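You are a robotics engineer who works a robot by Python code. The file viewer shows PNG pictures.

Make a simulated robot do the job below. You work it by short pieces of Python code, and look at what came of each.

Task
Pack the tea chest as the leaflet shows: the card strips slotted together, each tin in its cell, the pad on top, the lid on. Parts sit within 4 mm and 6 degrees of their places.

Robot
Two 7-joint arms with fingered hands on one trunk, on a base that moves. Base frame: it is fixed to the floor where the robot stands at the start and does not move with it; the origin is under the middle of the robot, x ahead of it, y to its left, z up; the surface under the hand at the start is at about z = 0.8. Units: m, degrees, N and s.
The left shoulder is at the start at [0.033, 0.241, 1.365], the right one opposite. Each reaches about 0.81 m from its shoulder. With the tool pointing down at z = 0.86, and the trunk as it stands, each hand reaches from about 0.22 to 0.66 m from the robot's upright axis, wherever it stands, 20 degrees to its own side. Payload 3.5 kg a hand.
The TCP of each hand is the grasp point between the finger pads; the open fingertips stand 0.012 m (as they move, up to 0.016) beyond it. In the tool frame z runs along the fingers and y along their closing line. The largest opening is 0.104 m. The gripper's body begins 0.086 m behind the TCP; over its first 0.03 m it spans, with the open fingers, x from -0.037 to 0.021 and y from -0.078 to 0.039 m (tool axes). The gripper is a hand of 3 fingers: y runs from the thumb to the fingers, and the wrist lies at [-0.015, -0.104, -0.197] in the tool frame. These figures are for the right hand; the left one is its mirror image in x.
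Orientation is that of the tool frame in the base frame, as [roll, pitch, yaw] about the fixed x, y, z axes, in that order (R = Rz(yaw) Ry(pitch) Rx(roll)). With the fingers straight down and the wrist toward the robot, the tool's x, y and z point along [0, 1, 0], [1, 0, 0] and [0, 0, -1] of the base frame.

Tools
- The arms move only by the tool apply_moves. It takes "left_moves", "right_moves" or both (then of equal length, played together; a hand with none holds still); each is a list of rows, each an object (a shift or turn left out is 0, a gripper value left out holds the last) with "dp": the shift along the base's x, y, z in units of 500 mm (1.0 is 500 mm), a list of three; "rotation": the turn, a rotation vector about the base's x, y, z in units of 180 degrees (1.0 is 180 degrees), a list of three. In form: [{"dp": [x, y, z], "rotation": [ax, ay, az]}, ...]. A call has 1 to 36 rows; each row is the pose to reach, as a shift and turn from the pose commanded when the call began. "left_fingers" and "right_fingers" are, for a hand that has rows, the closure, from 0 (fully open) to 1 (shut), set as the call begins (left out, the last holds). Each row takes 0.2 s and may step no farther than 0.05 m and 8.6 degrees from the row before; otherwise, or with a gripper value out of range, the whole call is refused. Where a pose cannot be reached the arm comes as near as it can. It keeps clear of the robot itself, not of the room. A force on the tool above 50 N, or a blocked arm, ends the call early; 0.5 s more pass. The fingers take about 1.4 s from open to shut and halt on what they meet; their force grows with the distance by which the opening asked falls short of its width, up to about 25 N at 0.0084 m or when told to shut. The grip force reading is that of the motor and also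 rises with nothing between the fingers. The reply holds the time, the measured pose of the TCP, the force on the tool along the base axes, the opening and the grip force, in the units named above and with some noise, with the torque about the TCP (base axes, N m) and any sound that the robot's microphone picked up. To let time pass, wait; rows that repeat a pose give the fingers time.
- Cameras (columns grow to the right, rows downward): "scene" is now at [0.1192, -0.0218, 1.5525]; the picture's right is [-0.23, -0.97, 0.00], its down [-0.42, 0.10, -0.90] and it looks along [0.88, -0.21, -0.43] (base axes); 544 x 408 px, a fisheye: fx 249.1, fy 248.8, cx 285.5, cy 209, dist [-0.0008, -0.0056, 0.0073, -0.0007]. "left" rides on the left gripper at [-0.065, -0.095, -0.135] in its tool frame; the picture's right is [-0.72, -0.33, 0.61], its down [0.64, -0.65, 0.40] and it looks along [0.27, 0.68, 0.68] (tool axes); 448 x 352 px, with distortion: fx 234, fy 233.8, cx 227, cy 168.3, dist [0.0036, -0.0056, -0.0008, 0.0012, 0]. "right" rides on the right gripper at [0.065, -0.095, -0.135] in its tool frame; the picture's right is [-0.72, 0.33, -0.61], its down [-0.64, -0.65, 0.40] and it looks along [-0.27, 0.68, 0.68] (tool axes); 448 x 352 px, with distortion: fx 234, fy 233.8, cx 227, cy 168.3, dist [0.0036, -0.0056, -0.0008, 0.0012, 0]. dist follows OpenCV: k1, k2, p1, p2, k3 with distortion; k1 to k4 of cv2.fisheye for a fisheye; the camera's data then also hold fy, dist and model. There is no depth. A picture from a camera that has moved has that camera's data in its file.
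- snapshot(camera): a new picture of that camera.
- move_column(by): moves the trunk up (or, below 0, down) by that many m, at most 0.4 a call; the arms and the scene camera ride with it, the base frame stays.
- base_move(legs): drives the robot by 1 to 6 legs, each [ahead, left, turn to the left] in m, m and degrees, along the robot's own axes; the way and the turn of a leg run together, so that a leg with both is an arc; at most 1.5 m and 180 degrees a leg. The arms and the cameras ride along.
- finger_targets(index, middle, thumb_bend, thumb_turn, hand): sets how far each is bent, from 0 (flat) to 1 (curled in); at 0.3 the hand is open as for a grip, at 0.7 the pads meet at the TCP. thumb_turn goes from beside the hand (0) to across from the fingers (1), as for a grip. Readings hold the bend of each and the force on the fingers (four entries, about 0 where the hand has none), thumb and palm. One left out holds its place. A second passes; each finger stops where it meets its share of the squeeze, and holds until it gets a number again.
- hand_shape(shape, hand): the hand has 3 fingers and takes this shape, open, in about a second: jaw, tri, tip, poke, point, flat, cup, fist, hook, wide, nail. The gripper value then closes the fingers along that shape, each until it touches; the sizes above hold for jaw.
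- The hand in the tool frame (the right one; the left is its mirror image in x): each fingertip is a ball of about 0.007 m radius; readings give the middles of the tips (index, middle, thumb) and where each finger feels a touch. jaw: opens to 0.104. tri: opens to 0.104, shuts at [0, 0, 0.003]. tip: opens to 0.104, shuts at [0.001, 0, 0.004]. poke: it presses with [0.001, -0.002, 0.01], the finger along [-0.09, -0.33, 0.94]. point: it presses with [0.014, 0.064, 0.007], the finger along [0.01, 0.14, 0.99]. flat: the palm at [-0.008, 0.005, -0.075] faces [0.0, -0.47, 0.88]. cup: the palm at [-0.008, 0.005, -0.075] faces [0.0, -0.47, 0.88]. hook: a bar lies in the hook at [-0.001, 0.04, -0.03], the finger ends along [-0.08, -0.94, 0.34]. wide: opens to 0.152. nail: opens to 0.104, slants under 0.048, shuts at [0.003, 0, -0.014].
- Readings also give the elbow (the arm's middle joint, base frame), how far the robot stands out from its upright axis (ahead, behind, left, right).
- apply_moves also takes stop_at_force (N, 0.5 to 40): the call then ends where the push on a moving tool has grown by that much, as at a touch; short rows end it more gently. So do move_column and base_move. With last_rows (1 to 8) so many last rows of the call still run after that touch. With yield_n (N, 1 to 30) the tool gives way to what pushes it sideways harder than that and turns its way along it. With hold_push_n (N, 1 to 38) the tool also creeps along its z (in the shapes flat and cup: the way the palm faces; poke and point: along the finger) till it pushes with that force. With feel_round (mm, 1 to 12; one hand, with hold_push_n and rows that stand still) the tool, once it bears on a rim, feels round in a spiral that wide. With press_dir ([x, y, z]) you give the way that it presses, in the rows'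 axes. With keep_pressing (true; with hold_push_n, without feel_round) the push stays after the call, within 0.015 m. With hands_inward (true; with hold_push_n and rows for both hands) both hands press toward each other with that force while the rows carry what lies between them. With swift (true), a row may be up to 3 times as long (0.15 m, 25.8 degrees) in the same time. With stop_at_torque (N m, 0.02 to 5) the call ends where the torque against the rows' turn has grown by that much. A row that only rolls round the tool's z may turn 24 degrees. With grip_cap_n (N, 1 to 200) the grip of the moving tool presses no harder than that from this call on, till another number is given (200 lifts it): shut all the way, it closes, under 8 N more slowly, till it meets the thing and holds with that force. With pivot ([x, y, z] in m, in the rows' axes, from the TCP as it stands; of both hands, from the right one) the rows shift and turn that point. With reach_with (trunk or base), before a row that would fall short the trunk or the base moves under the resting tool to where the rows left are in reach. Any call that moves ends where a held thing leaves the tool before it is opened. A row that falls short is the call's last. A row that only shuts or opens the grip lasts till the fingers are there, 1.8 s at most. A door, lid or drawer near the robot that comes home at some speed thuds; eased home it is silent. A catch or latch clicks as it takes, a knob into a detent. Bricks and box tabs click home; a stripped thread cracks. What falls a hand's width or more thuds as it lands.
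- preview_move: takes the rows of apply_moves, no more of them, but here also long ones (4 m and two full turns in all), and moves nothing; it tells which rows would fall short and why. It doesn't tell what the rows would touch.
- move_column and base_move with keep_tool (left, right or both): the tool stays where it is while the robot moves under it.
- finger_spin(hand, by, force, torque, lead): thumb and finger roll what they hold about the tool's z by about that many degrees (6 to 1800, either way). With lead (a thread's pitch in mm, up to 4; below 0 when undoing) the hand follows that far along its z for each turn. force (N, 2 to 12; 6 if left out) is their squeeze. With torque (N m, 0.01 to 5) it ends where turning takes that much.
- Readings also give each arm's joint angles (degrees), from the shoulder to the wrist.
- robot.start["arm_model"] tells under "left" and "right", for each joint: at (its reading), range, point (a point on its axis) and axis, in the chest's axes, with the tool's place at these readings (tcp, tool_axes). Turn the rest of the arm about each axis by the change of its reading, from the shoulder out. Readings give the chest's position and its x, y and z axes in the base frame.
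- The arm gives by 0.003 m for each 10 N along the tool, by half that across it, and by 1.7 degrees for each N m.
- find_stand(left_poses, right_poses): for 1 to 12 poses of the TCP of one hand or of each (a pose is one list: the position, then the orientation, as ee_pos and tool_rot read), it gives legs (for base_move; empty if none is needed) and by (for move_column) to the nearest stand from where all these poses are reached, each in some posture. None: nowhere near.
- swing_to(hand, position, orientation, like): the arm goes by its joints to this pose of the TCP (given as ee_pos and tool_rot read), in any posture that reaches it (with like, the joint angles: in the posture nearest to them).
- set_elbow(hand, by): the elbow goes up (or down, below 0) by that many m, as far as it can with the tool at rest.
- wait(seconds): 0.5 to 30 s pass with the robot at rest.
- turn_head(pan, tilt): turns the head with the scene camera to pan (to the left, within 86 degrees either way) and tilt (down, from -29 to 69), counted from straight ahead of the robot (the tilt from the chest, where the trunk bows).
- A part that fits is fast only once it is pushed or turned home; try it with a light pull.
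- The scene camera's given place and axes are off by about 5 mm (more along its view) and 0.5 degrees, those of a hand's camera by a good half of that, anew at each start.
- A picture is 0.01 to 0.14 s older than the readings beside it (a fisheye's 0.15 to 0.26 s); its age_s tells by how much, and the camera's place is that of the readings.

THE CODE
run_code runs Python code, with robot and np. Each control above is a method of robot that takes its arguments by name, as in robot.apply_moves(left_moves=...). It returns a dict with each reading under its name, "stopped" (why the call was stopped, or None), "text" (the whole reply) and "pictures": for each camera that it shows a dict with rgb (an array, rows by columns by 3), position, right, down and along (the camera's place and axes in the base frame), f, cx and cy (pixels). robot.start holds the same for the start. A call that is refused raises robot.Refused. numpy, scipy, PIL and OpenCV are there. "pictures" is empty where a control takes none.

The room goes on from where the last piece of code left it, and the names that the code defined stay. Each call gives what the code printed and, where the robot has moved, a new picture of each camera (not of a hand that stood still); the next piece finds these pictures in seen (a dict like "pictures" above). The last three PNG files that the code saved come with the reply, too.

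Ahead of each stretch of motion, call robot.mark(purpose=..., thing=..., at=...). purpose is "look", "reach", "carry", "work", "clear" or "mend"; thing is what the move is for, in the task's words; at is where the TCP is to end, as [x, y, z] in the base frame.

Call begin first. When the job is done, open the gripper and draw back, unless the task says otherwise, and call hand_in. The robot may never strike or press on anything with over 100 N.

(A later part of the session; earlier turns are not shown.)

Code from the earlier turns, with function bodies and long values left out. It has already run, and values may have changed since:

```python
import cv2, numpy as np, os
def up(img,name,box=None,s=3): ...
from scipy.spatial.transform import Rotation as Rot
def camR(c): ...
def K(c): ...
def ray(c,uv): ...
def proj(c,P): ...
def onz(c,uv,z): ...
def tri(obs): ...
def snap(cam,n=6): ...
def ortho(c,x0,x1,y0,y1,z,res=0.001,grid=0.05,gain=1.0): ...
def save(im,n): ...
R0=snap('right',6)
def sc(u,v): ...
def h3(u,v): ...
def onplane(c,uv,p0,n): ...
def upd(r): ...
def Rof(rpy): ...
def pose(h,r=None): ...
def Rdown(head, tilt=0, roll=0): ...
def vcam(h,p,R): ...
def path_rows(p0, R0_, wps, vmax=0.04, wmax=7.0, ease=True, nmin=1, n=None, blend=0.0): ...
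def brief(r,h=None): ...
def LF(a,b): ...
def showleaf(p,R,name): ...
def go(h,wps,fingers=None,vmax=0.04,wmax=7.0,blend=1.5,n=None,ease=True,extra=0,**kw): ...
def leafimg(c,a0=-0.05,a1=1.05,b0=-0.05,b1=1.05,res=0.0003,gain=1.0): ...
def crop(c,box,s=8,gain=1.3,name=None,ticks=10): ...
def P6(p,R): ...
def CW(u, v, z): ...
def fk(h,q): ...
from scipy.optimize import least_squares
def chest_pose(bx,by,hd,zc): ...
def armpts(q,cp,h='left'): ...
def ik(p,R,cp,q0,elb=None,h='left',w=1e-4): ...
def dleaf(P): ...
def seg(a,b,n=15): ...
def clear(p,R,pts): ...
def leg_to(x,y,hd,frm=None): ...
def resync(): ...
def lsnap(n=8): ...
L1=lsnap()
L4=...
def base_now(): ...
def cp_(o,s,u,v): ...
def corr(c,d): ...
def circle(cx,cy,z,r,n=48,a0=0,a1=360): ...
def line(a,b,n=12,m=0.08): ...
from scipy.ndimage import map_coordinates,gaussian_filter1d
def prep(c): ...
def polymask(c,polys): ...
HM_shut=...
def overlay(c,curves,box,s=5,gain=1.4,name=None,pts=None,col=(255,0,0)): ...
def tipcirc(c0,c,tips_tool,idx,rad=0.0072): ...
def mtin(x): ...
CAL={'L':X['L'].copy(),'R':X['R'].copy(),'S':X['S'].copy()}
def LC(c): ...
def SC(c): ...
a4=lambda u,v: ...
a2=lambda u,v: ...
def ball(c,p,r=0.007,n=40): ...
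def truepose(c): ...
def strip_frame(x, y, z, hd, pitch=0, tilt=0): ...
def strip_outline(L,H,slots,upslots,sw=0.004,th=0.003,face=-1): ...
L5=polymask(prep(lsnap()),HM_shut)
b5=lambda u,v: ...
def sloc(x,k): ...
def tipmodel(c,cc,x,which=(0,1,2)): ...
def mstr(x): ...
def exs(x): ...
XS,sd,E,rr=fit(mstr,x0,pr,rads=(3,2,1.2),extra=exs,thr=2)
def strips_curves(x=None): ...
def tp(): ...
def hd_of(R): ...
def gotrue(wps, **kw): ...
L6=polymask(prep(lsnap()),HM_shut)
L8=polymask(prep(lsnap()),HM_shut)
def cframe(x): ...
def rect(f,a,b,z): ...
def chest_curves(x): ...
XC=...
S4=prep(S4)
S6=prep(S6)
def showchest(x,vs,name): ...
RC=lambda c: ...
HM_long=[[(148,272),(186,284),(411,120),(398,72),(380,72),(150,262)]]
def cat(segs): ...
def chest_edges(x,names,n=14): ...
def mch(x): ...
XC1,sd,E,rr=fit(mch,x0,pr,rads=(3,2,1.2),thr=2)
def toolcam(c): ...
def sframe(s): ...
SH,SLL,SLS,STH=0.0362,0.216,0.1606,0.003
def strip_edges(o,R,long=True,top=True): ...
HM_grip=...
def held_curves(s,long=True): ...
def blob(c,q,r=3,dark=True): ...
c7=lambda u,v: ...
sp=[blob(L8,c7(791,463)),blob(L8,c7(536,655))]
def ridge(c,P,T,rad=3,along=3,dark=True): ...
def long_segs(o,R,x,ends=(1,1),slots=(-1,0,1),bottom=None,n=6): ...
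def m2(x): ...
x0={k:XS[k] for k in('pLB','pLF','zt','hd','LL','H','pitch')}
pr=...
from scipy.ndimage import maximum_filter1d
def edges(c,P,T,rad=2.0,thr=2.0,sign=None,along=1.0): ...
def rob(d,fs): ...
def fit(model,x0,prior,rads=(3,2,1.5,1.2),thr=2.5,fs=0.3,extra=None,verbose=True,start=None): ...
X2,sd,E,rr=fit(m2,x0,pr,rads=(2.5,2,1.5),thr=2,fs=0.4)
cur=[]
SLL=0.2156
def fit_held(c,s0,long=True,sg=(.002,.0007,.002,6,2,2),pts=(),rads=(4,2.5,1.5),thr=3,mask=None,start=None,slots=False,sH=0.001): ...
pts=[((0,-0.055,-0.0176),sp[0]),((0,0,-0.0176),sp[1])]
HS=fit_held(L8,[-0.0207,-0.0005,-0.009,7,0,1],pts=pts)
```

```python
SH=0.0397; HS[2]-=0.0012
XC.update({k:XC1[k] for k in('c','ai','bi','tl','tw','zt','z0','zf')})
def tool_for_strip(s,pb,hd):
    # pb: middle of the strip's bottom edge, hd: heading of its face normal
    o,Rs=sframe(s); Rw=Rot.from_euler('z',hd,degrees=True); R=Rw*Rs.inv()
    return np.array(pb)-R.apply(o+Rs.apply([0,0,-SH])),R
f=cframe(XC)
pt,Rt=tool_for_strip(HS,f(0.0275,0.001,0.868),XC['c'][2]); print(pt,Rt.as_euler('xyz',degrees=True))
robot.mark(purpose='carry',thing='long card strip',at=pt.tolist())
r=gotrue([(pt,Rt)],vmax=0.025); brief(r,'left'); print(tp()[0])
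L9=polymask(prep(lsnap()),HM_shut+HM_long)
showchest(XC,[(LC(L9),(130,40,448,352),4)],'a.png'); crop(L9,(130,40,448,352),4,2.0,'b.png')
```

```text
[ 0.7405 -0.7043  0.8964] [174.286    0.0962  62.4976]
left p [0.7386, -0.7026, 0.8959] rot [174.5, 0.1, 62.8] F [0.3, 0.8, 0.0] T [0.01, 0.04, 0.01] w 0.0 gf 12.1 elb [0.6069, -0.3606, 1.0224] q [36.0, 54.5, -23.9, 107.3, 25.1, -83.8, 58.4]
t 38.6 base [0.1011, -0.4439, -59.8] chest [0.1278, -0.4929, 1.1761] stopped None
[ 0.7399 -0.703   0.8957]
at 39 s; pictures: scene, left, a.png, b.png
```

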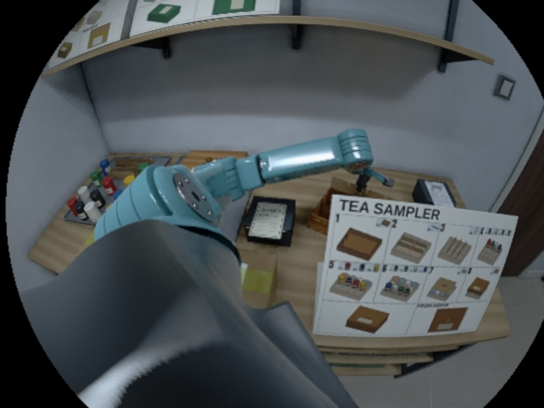

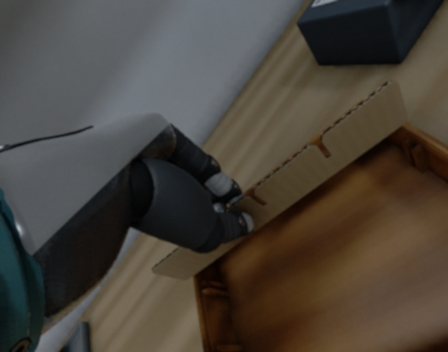

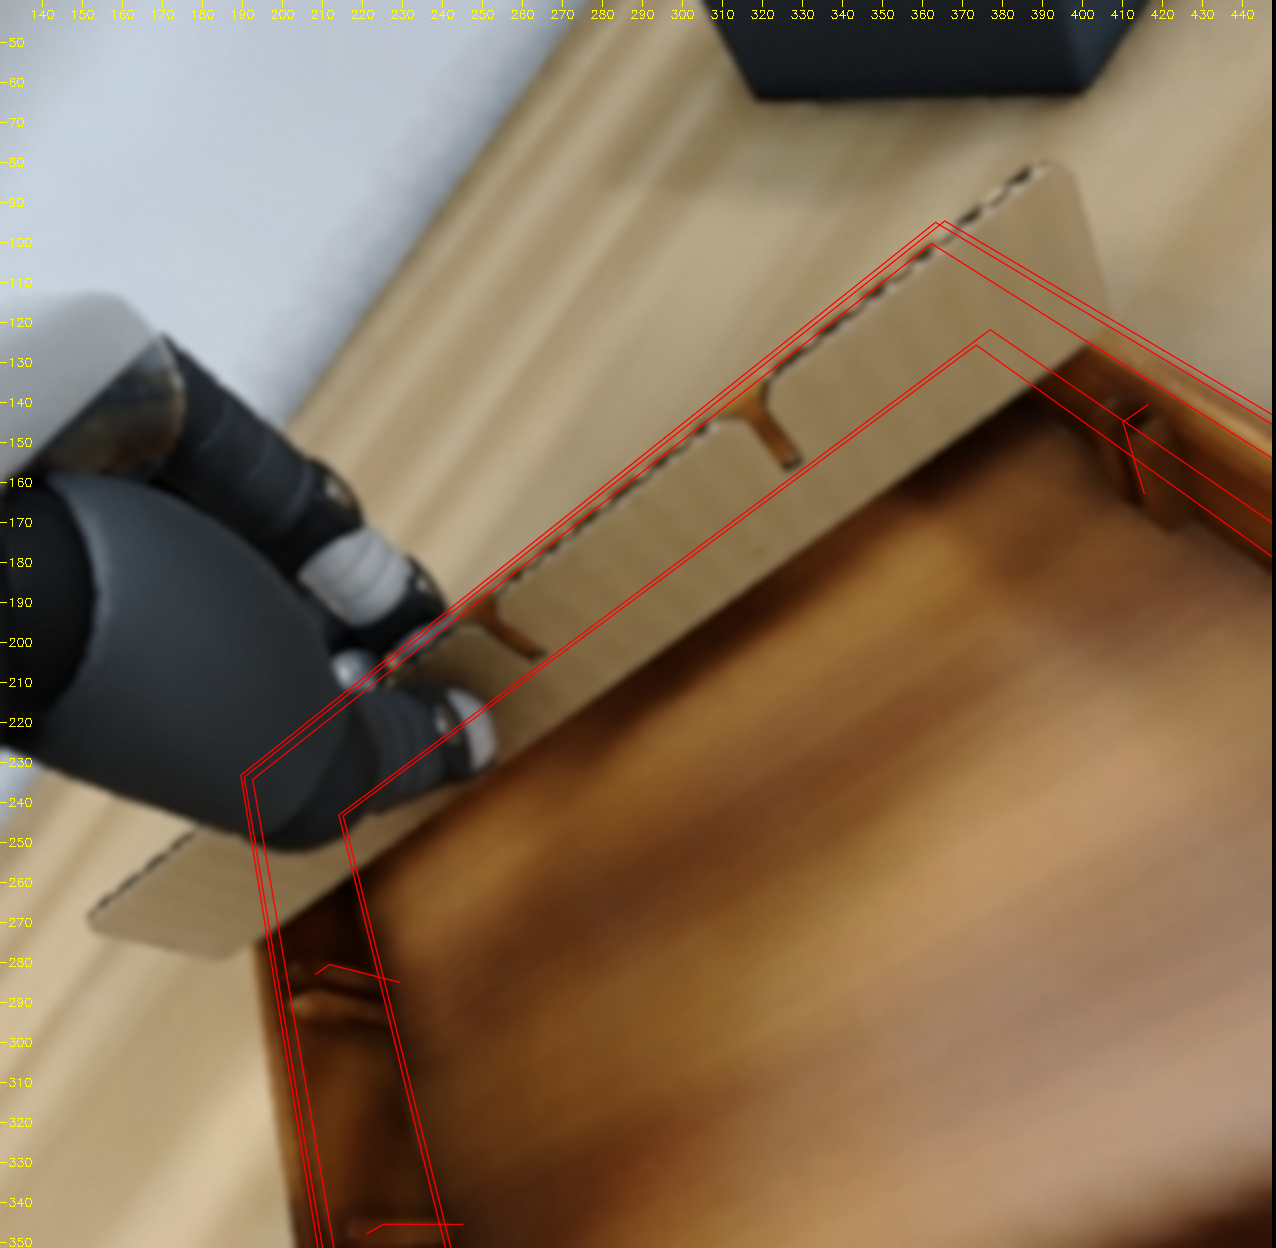

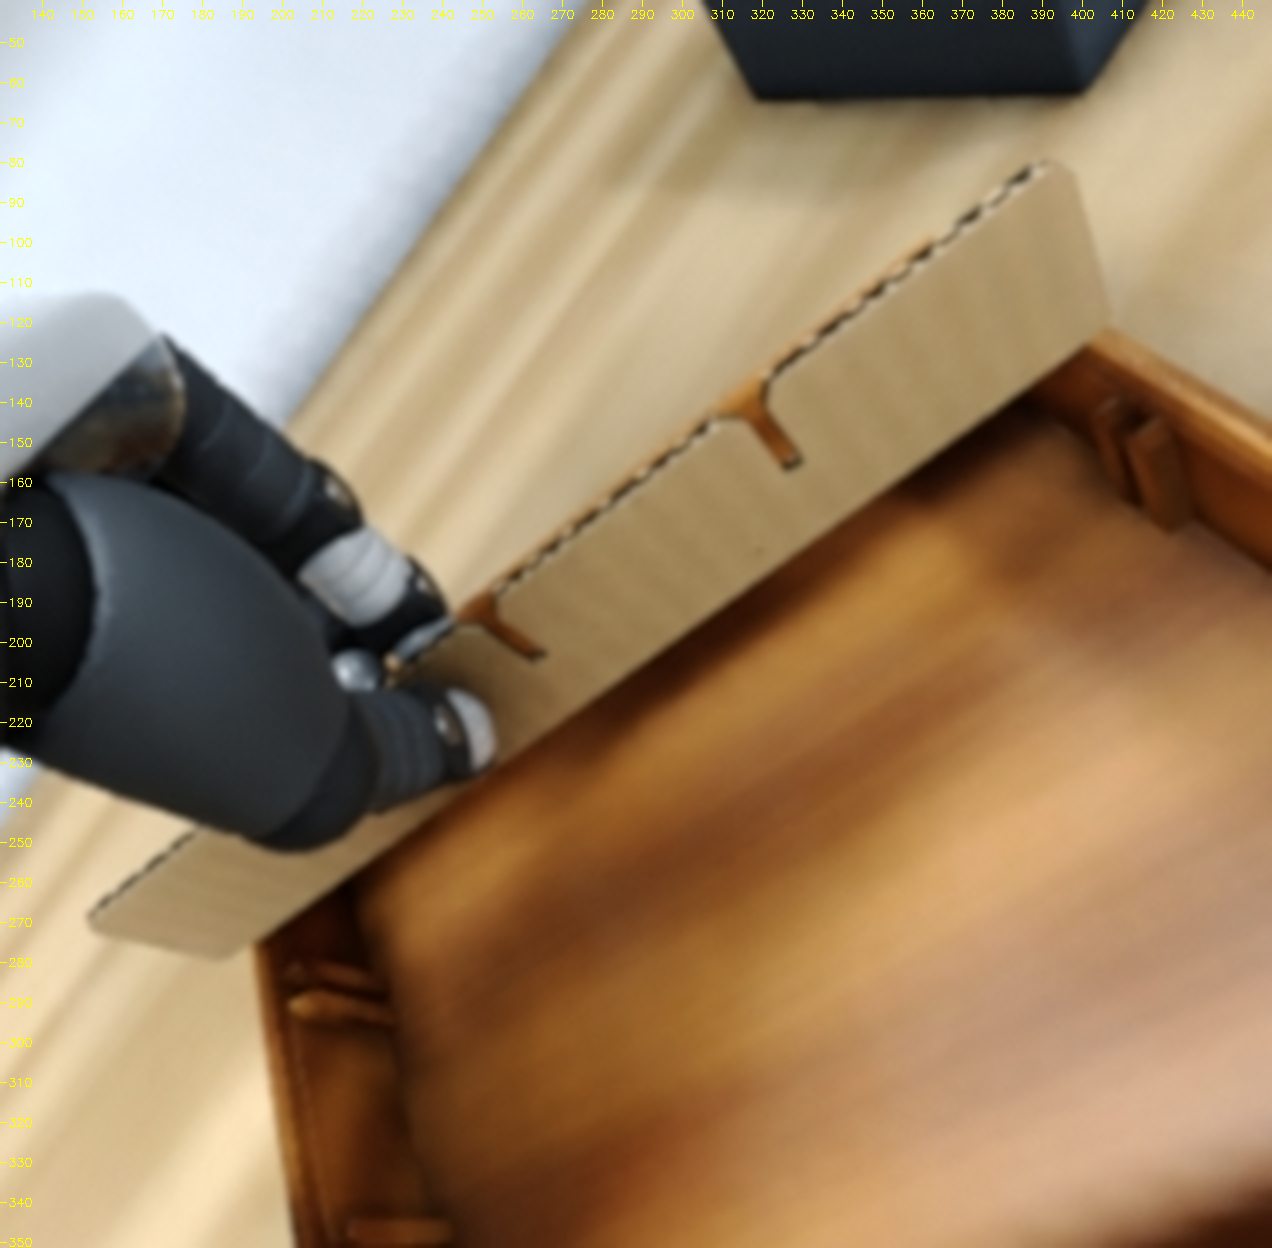

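```python
def gam(c,g=0.55):
    d=dict(c); d['flt']=255*(np.clip(c['flt'],0,255)/255)**g; d.pop('spl',None); return prep(d)
G8,G9=gam(L8),gam(L9)
a=crop(G9,(185,265,255,352),9,1.25);b=crop(G9,(378,110,448,197),9,1.25);c_=crop(G8,(240,240,330,352),7,1.25);d=crop(G8,(378,90,448,202),7,1.25)
save(np.hstack([a,b]),'a.png');save(np.hstack([c_,d]),'b.png')
```

```text
at 39 s; pictures: a.png, b.png
```

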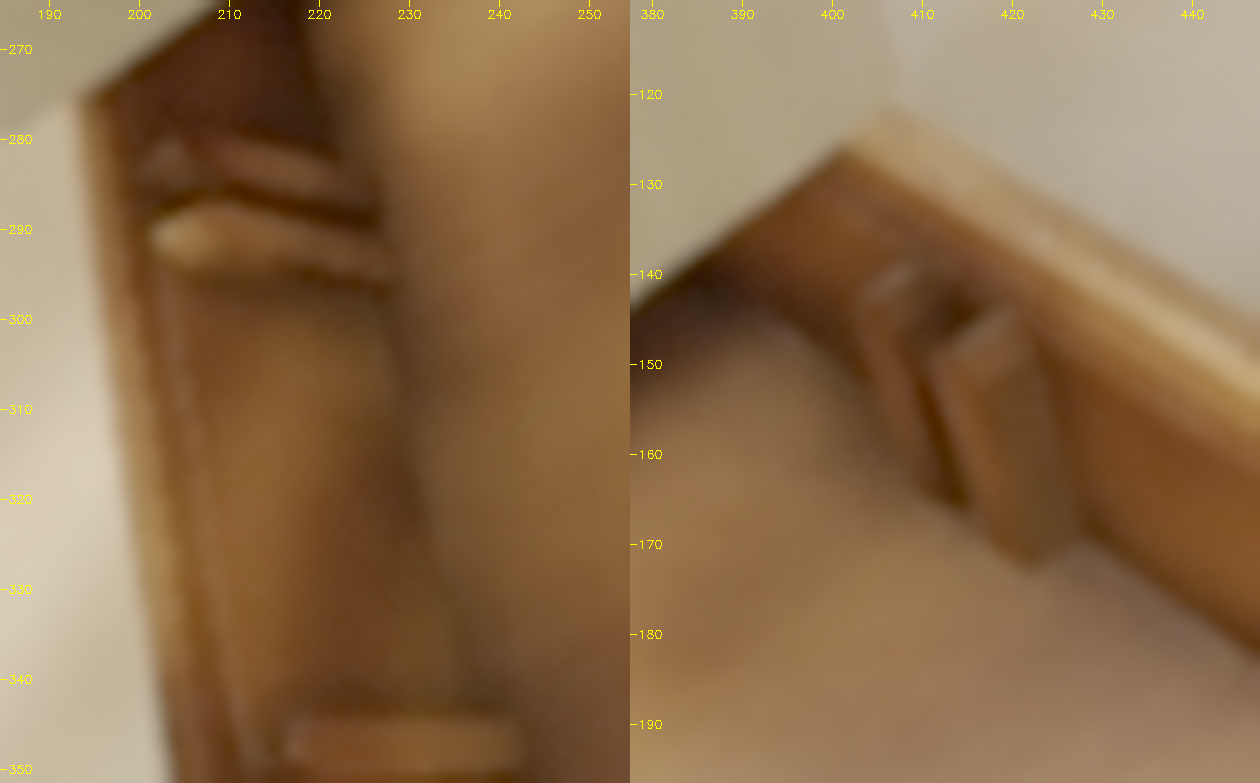

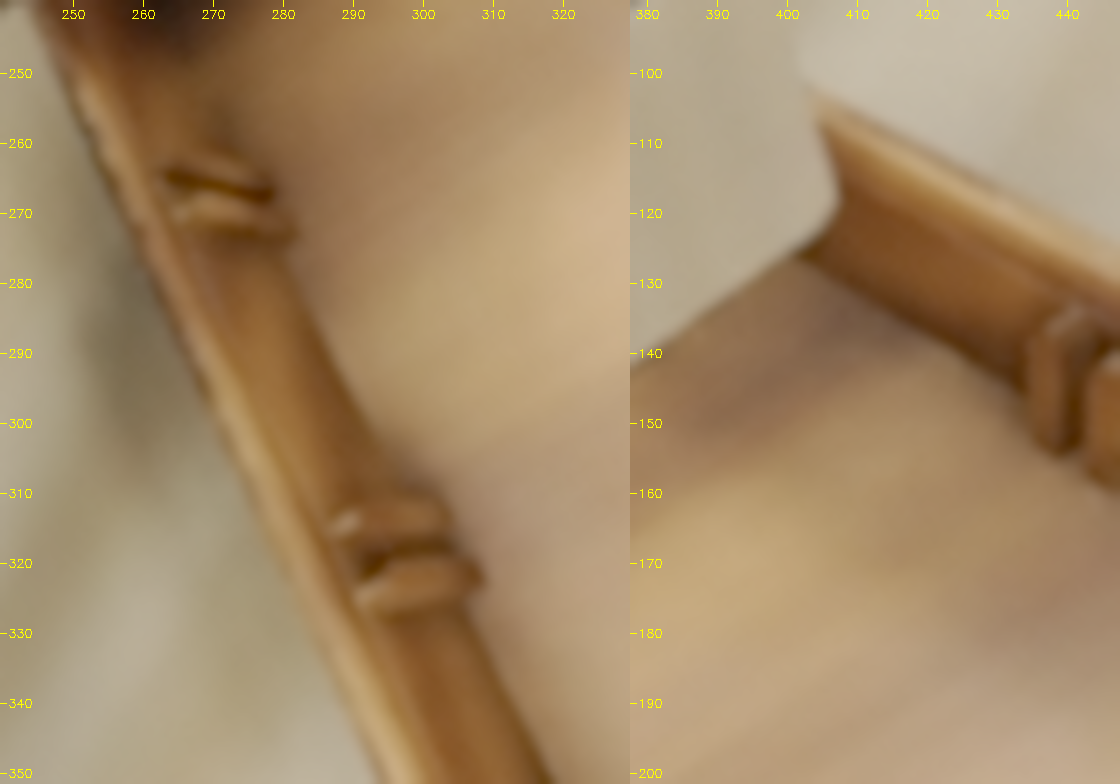

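```python
def rib_curves(x):
    f=cframe(x); cur=[]
    for su in(-1,1):
        for sv in(-1,1):
            for s in(-1,1):
                u0=su*x['pitch']/2+s*x['gap']/2; u1=u0+s*x['rw']; v0=sv*(x['bi']-x['rd']); v1=sv*x['bi']
                cur.append(np.array([f(u0,v0,x['zf']),f(u0,v0,x['zr']-.004),f(u1-s*.001,v0,x['zr']),f(u1,v0,x['zr']),f(u1,v0,x['zf']),f(u0,v0,x['zf'])]))
                cur.append(np.array([f(u1,v0,x['zr']),f(u1,v1,x['zr']),f(u1,v1,x['zf']),f(u1,v0,x['zf'])]))
    return cur
def chest_curves(x):
    f=cframe(x); a,b=x['ai'],x['bi']
    return [rect(f,a,b,x['zt']),rect(f,a+x['tl'],b+x['tl'],x['zt']),rect(f,a+x['tw'],b+x['tw'],x['zs']),rect(f,a,b,x['zf'])]+rib_curves(x)
def pl_dist(c,A,B,q):
    a,b=proj(c,[A,B]); t=(b-a)/np.linalg.norm(b-a); return (np.array(q)-a)@np.array([-t[1],t[0]])
cviews={'L8':(polymask(G8,HM_shut+HM_long),'L',['Lout','Rsh','Rfl','Fin','Lfl'],24),'L9':(polymask(G9,HM_shut+HM_long),'L',['Lout','Rsh','Rfl'],24),'L1':(L1,'L',['Bout','Rout','Rfl','Fbot','Bfl'],12),'R0':(R0,'R',['Bout','Rout','Rfl','Fbot','Bfl'],12),
 'S4':(S4,'S',['Bout','Rout','Rfl','Fbot','Bfl'],10),'S6':(S6,'S',['Bout','Rout','Rfl','Fbot','Bfl'],10)}
GL=[('L9',1,1,(211,285.5)),('L9',1,1,(225,288.4)),('L9',1,-1,(410.3,154)),('L9',1,-1,(413.3,163)),('L8',1,1,(267,265.3)),('L8',1,1,(277,267.1)),('L8',-1,1,(296,318.3)),('L8',-1,1,(302,317.8)),('L8',1,-1,(441.3,143)),('L8',1,-1,(441.3,152))]
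def exch(x):
    f=cframe(x); o=[]; cam={vn:corr(cviews[vn][0],x['L']+x['d'+vn]) for vn in('L8','L9')}; v0=x['bi']-x['rd']; p2=x['pitch']/2; e=x['gap']/2+x['rw']
    for vn,su,sv,q in GL: o.append([pl_dist(cam[vn],f(su*p2,sv*v0,x['zf']),f(su*p2,sv*v0,x['zr']),q)/0.35])
    for vn,P,q in [('L9',f(p2-e,-v0,x['zf']),(422,173)),('L9',f(p2-e,-x['bi'],x['zf']),(428.3,168.7)),('L9',f(p2,-v0,x['zf']),(414,166)),('L9',f(p2,v0,x['zf']),(227,288.8)),('L8',f(p2,v0,x['zf']),(279,267.5)),('L8',f(-p2-e,v0,x['zf']),(308.5,323)),('L8',f(p2,-v0,x['zf']),(441.3,155)),
                   ('L9',f(p2-e+.0005,-v0,x['zr']),(413.5,150.5)),('L9',f(p2-e+.0005,-x['bi'],x['zr']),(420,144.5)),('L9',f(x['ai']+x['tl'],-x['bi']-x['tl'],x['zt']),(362.5,98))]:
        o.append((proj(cam[vn],P)[0]-q)/0.7)
    for q in [(315,135.2),(247,189.5),(345,111.5)]: o.append([pl_dist(cam['L9'],f(x['ai']+x['tl'],0.1,x['zt']),f(x['ai']+x['tl'],-0.1,x['zt']),q)/0.7])
    return np.concatenate(o)
x0=dict(XC); x0.update(L=CAL['L'],R=CAL['R'],S=CAL['S'],gap=0.004,rw=0.004,rd=0.005,zr=0.835,zs=0.839,tw=0.008,tl=0.0035,ai=0.082,bi=0.1095,zf=0.806)
x0['c']=np.r_[cframe(XC)(-0.002,0.003,0)[:2],XC['c'][2]]
pr=dict(c=[.005,.005,1],ai=.001,bi=.001,tl=.001,tw=.002,zt=.004,zs=.003,z0=.002,zf=.003,rw=.001,rd=.002,zr=.004,R=[.0015]*3+[.003]*3,S=[.002]*3+[.003]*3)
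for vn in cviews: x0['d'+vn]=np.zeros(6); pr['d'+vn]=[.0004]*3+[.0008]*3
XC1,sd,E,rr=fit(mch,x0,pr,rads=(3,2,1.5),thr=2,extra=exch,fs=0.4)
for k in sd: print(k,np.round(XC1[k],4),np.round(sd[k],4))
print([np.median(np.abs(a)).round(2) for a in rr]); print(exch(XC1).round(1))
c9=corr(G9,XC1['L']+XC1['dL9']); c8=corr(G8,XC1['L']+XC1['dL8'])
save(np.hstack([overlay(c9,chest_curves(XC1),(185,265,255,352),9,1.25,pts=E[1][0][E[1][2]]),overlay(c9,chest_curves(XC1),(350,85,448,197),7,1.25,pts=E[1][0][E[1][2]])[:783]]),'a.png')
overlay(c8,chest_curves(XC1),(230,80,448,352),5,1.2,'b.png',pts=E[0][0][E[0][2]])
```

```text
Traceback (most recent call last):
  File "code41", line 31, in <module>
    XC1,sd,E,rr=fit(mch,x0,pr,rads=(3,2,1.5),thr=2,extra=exch,fs=0.4)
                ~~~^^^^^^^^^^^^^^^^^^^^^^^^^^^^^^^^^^^^^^^^^^^^^^^^^^
  File "code37", line 44, in fit
    s=least_squares(res,z,jac=jac,method='lm',max_nfev=30); v=v0+s.x*sg
  File "code37", line 36, in res
    d=np.nan_to_num(((proj(m[0],m[1])-q)*n).sum(1))[ok]
                      ~~~~~~~~~~~~~~~^~
ValueError: operands could not be broadcast together with shapes (108,2) (104,2)
at 39 s; pictures: none, as the robot has not moved
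```

```python
def chest_edges(x,names,n=14):
    f=cframe(x); a,b=x['ai'],x['bi']; segs=[]
    for nm in names:
        side,kind=nm[0],nm[1:]
        off,z={'in':(0,x['zt']),'out':(x['tl'],x['zt']),'sh':(x['tw'],x['zs']),'bot':(x['tw'],x['z0']),'fl':(0,x['zf'])}[kind]
        A,B=a+off,b+off
        p0,p1={'B':((A,B),(A,-B)),'F':((-A,B),(-A,-B)),'L':((A,B),(-A,B)),'R':((A,-B),(-A,-B))}[side]
        P,T=line(f(*p0,z),f(*p1,z),n,0.06)
        if side in 'LR' and kind=='fl':
            u=np.linspace(0.06,0.94,n)*2*0.082-0.082; k=np.abs(np.abs(u)-0.0275)>0.014; P,T=P[k],T[k]
        segs.append((P,T))
    return cat(segs)
XC1,sd,E,rr=fit(mch,x0,pr,rads=(3,2,1.5),thr=2,extra=exch,fs=0.4)
for k in sd: print(k,np.round(XC1[k],4),np.round(sd[k],4))
print([np.median(np.abs(a)).round(2) for a in rr]); print(exch(XC1).round(1))
c9=corr(G9,XC1['L']+XC1['dL9']); c8=corr(G8,XC1['L']+XC1['dL8'])
save(np.hstack([overlay(c9,chest_curves(XC1),(185,265,255,352),9,1.25,pts=E[1][0][E[1][2]]),overlay(c9,chest_curves(XC1),(350,85,448,197),7,1.25,pts=E[1][0][E[1][2]])[:783]]),'a.png')
overlay(c8,chest_curves(XC1),(230,80,448,352),5,1.2,'b.png',pts=E[0][0][E[0][2]])
```

```text
n 218 med|r| 0.148 cost 88.9
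c [  0.7037  -0.7045 -28.8146] [0.0004 0.0003 0.0732]
ai 0.0812 0.0005
bi 0.1084 0.0004
tl 0.0047 0.0004
tw 0.0086 0.0009
zt 0.8495 0.0008
zs 0.8373 0.0022
z0 0.8026 0.0012
zf 0.8112 0.0008
zr 0.8445 0.001
R [-0.0003  0.0013  0.0027 -0.0027  0.0017 -0.0042] [0.0012 0.0013 0.0013 0.0019 0.0019 0.0025]
S [-0.002   0.0018 -0.0067  0.0023  0.0063  0.0019] [0.0018 0.0016 0.0017 0.002  0.0017 0.0021]
rw 0.0044 0.0003
rd 0.0048 0.0002
dL8 [-0.      0.0001 -0.0002 -0.0003  0.     -0.0002] [0.0003 0.0003 0.0003 0.0007 0.0007 0.0007]
dL9 [ 0.0002 -0.0001  0.0003  0.0003 -0.      0.0001] [0.0003 0.0003 0.0003 0.0008 0.0008 0.0008]
dL1 [ 0.0002  0.     -0.      0.0001  0.0005  0.0001] [0.0004 0.0004 0.0004 0.0006 0.0006 0.0008]
dR0 [ 0.     -0.0001  0.0001  0.0002  0.     -0.    ] [0.0004 0.0004 0.0004 0.0008 0.0008 0.0008]
dS4 [ 0.     -0.     -0.0001  0.0001  0.0002  0.    ] [0.0004 0.0004 0.0004 0.0007 0.0007 0.0007]
dS6 [-0.0001 -0.      0.0001  0.0001 -0.0002 -0.0001] [0.0004 0.0004 0.0004 0.0007 0.0007 0.0007]
[np.float64(0.14), np.float64(0.42), np.float64(0.12), np.float64(0.17), np.float64(0.17), np.float64(0.1)]
[-0.8  0.3 -0.3  0.2  0.5  2.5 -1.4 -1.1  0.3  0.8 -1.1 -1.6 -1.6 -0.9  0.6  1.1 -0.7  0.1  1.5  1.8  1.   1.  -0.5  2.2  1.3 -1.2  1.5  1.   0.1
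 -0.1 -0.3  0.3 -0.3]
at 39 s; pictures: a.png, b.png
```

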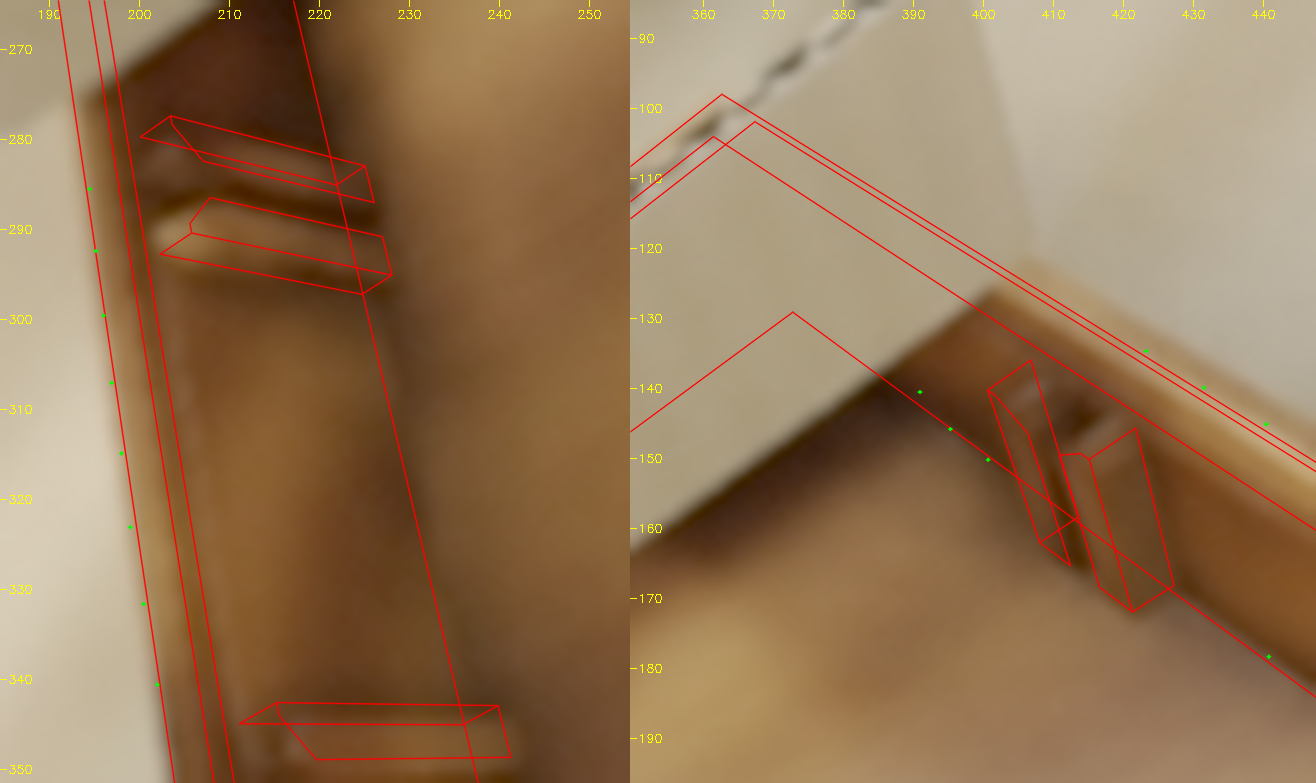

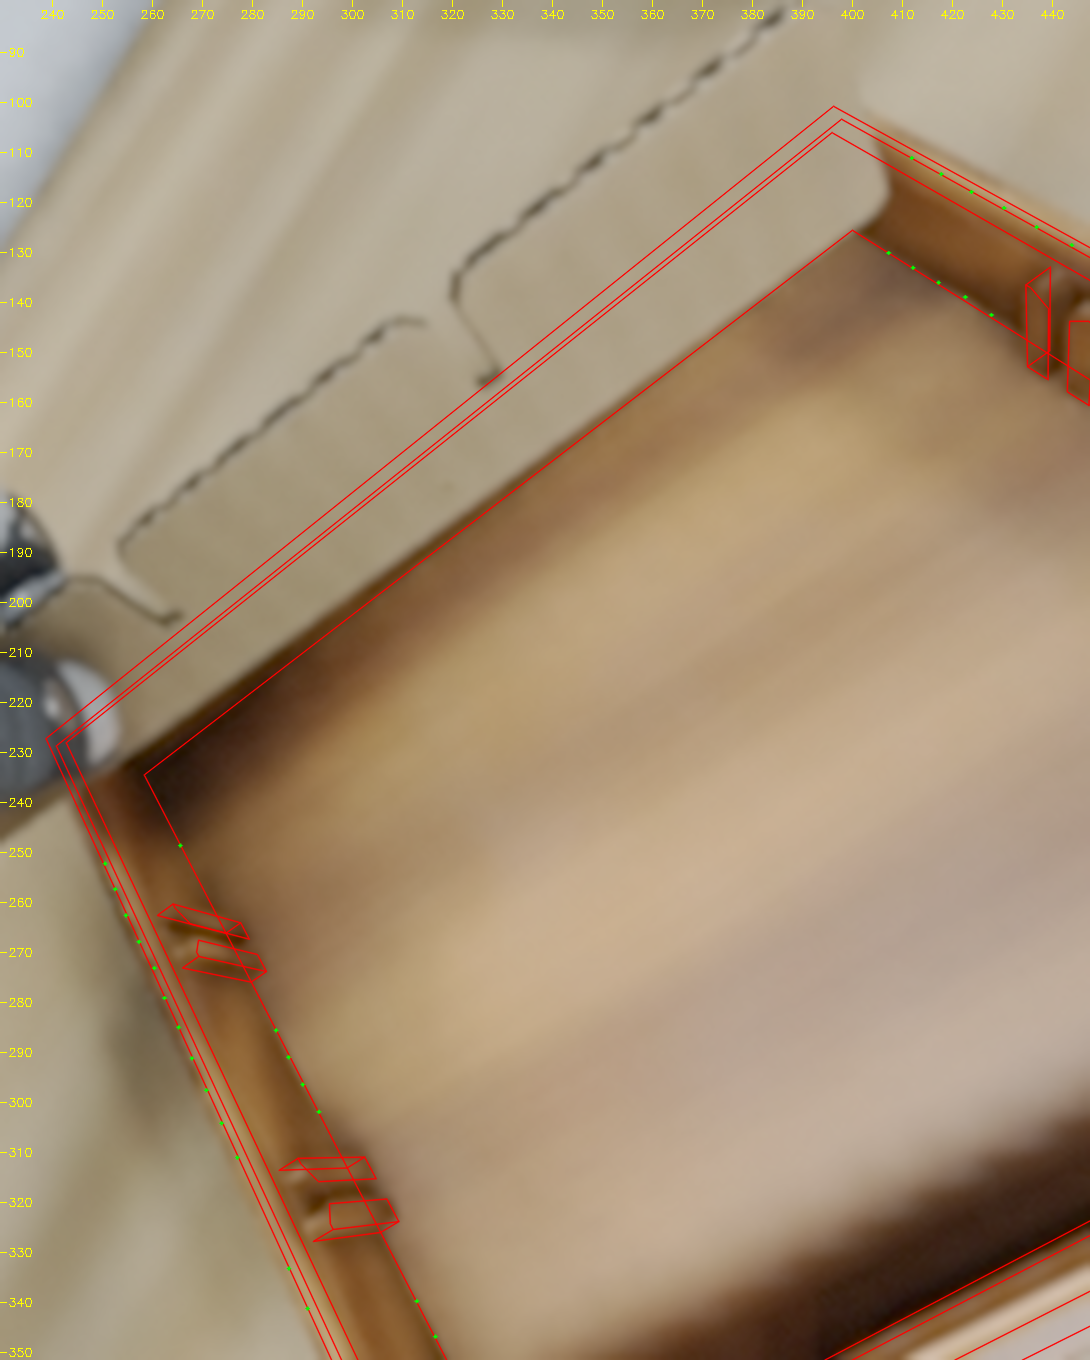

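```python
XC.update({k:XC1[k] for k in('c','ai','bi','tl','tw','zt','zs','z0','zf','zr','gap','rw','rd')})
CAL['S']=XC1['S'].copy(); CAL['R']=XC1['R'].copy()
HS9=fit_held(L9,HS,sg=(.001,.0007,.001,2,.5,.5),sH=0.0003)
def strip_in_chest(c,s,x,d=np.zeros(6),long=True):
    cc=corr(c,CAL['L']+d); tc=toolcam(c); M=camR(cc)@camR(tc).T; p=cc['position']-M@tc['position']
    o,R=sframe(s); L=SLL if long else SLS; Rc=Rot.from_euler('z',x['c'][2],degrees=True); o0=np.r_[x['c'][:2],0]
    Q=np.array([Rc.inv().apply(p+M@(o+R.apply(a))-o0) for a in([0,L/2,-SH],[0,-L/2,-SH],[0,L/2,0],[0,-L/2,0])])
    return Q
print(strip_in_chest(L9,HS9,XC,XC1['dL9']))
HS=HS9; f=cframe(XC)
pt,Rt=tool_for_strip(HS,f(0.0275,0.0,0.853),XC['c'][2])
robot.mark(purpose='carry',thing='long card strip',at=pt.tolist())
r=gotrue([(pt,Rt)],vmax=0.008,stop_at_force=3); brief(r,'left'); print(tp()[0]-pt)
L10=polymask(prep(lsnap()),HM_shut+HM_long); G10=polymask(gam(L10),HM_shut+HM_long)
print(strip_in_chest(L10,HS,XC))
def ends_view(c,x,name,d=np.zeros(6),boxes=((140,245,240,345),(360,70,448,170)),s=8):
    g=corr(gam(c),CAL['L']+d)
    top=np.hstack([overlay(g,chest_curves(x),b,s,1.2) for b in boxes]); bot=np.hstack([crop(g,b,s,1.2) for b in boxes])
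    save(top,name); save(bot,'raw_'+name)
ends_view(L10,XC,'a.png')
```

```text
held [-0.0203 -0.0003 -0.0107  5.8804  0.0725  1.2159] sd [0.0004 0.0002 0.0003 0.3495 0.2672 0.1744] dsd 0.0 dH 0.0002 
res [ 0.   0.   0.1  0.1  0.1  0.1  0.  -0.1 -0.1 -0.  -0.1 -0.   0.1  0.   0.   0.   0.  -0.  -0.  -0.1 -0.2 -0.1 -0.3 -0.1 -0.  -0.   0.   0.2  0.2
  0.1  0.1  0.1  1.3  0.2  0.1  0.1  0.1 -0.  -0.  -0.3 -0.4 -0.1  0.  -0.   0.   0.   0.   0.1  0.3] top [ 0.5  0.2 -0.1 -0.1 -0.1 -0.4 -0.1 -0.1 -0.4 -0.7 -0.1 -0.1 -0.1 -0.1]
[[ 0.0295  0.1061  0.8664]
 [ 0.0305 -0.1095  0.8665]
 [ 0.0298  0.1061  0.9061]
 [ 0.0308 -0.1094  0.9062]]
left p [0.7381, -0.7004, 0.8821] rot [173.9, 0.1, 62.1] F [0.2, 0.6, -0.3] T [0.04, 0.01, -0.01] w 0.0 gf 12.1 elb [0.602, -0.3559, 1.0131] q [33.4, 54.6, -24.0, 107.4, 23.4, -81.0, 59.4]
t 39.9 base [0.1011, -0.4439, -59.8] chest [0.1278, -0.4929, 1.1761] stopped None
[-0.0007 -0.0007 -0.0006]
[[ 0.0277  0.1068  0.8523]
 [ 0.027  -0.1088  0.8525]
 [ 0.0275  0.1069  0.892 ]
 [ 0.0268 -0.1087  0.8922]]
at 40 s; pictures: scene, left, a.png, raw_a.png
```

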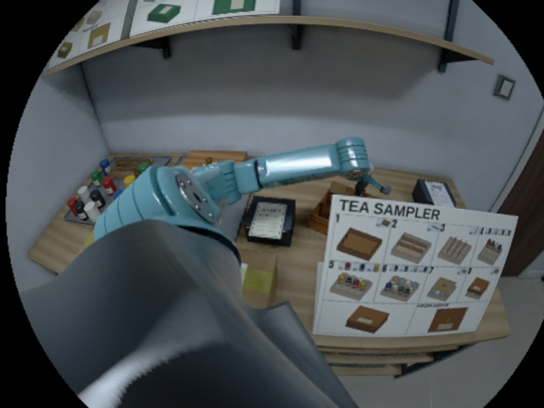

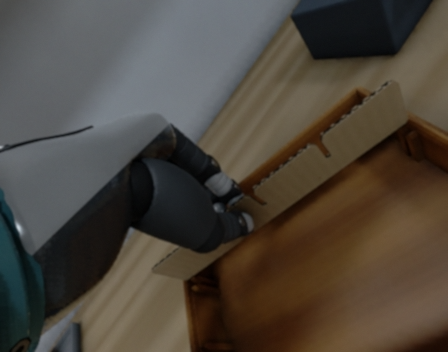

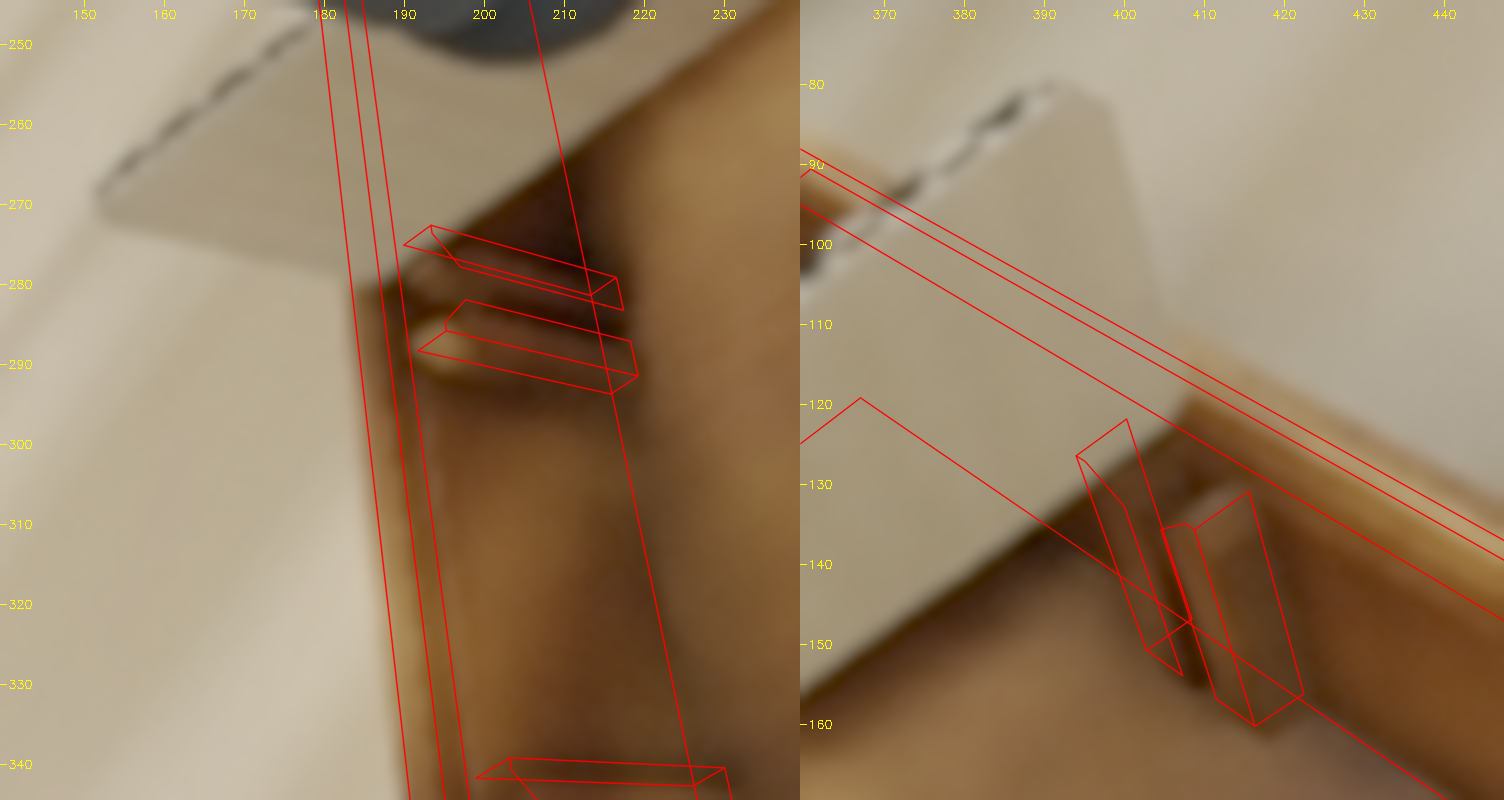

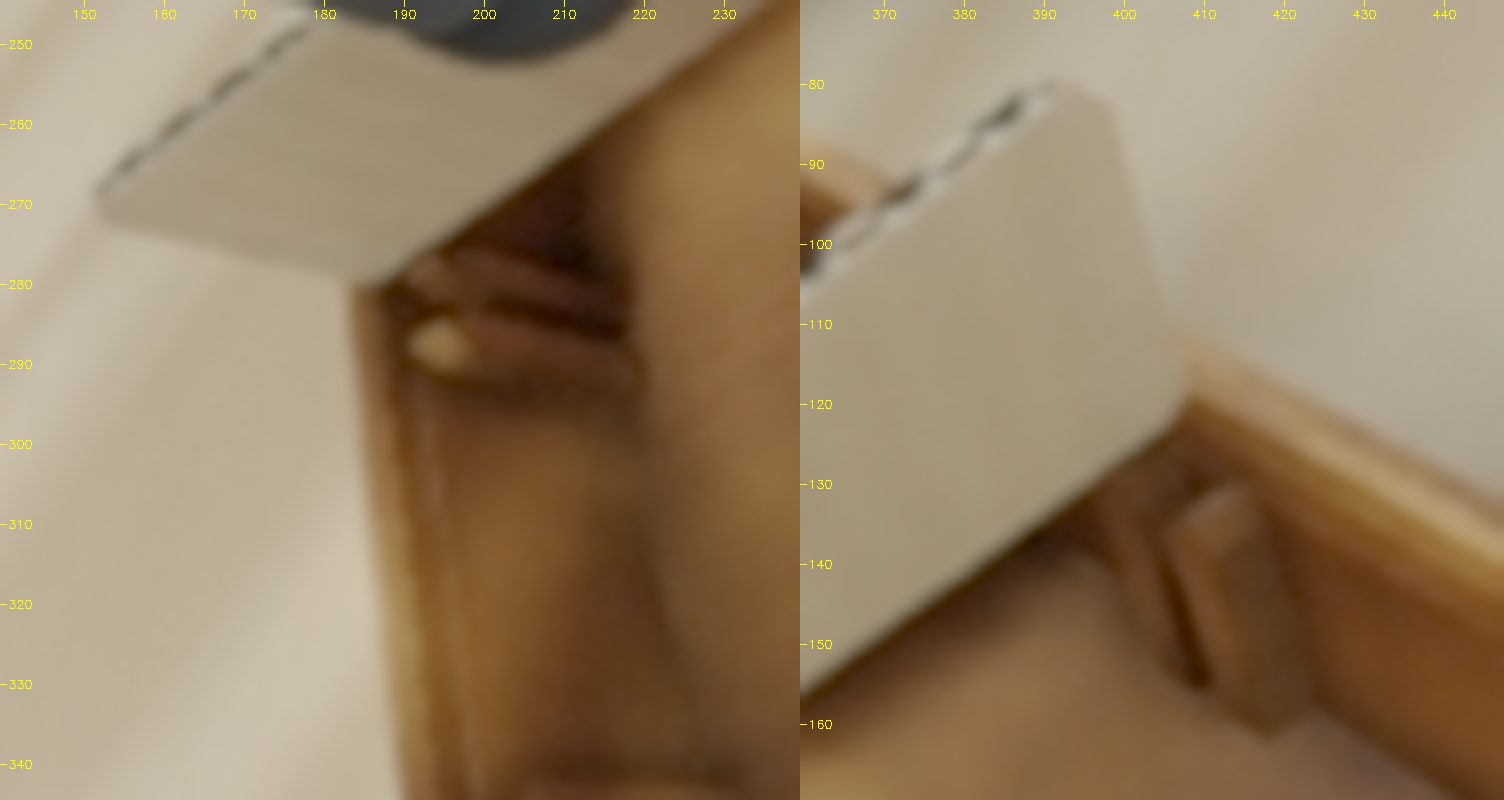

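```python
p,R=tp()
robot.mark(purpose='work',thing='long card strip',at=(p+[0,0,-0.042]).tolist())
r=gotrue([(p+[0,0,-0.018],R)],vmax=0.003,ease=False,stop_at_force=3.5); brief(r,'left'); print(tp()[0]-p,r['left_finger forces'])
L11=lsnap(); print(strip_in_chest(L11,HS,XC))
ends_view(L11,XC,'a.png')
```

```text
NOTE: time_s: 41.5
left_ee_pos: [0.7375, -0.7002, 0.8753]
left_tool_rot: [173.9, 0.1, 62.1]
left_ft_force: [-0.4, 0.3, -0.3]
left_torque: [0.0, -0.03, 0.03]
left_grip_width: 0.0
left_finger_force: 11.9
left_shape: jaw
left_bend: [0.7, 0.7, 0.69, 1.0]
left_finger forces: [6.7, 4.0, 0.0, 0.0, 10.9, 0.0]
left_fingertips: [[-0.0073, 0.0043, 0.0039], [0.012, 0.0057, 0.0043], [-0.0009, -0.0074, 0.0017]]
left_
left p [0.7375, -0.7002, 0.8753] rot [173.9, 0.1, 62.1] F [-0.4, 0.3, -0.3] T [0.0, -0.03, 0.03] w 0.0 gf 11.9 elb [0.6, -0.3568, 1.0149] q [32.7, 54.4, -24.1, 106.9, 22.8, -80.2, 59.6]
t 41.5 base [0.1011, -0.4439, -59.8] chest [0.1277, -0.4929, 1.1761] stopped stopped in row 5 (left hand): the force on the tool changed by as much as was asked; the commanded pose now lies on the row's line, as far along as the tool got
[-0.0006  0.0007 -0.0054] [6.7, 4.0, 0.0, 0.0, 10.9, 0.0]
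[[ 0.0269  0.1072  0.847 ]
 [ 0.0259 -0.1084  0.8471]
 [ 0.0267  0.1072  0.8867]
 [ 0.0257 -0.1084  0.8868]]
at 41 s; pictures: scene, left, a.png, raw_a.png
```

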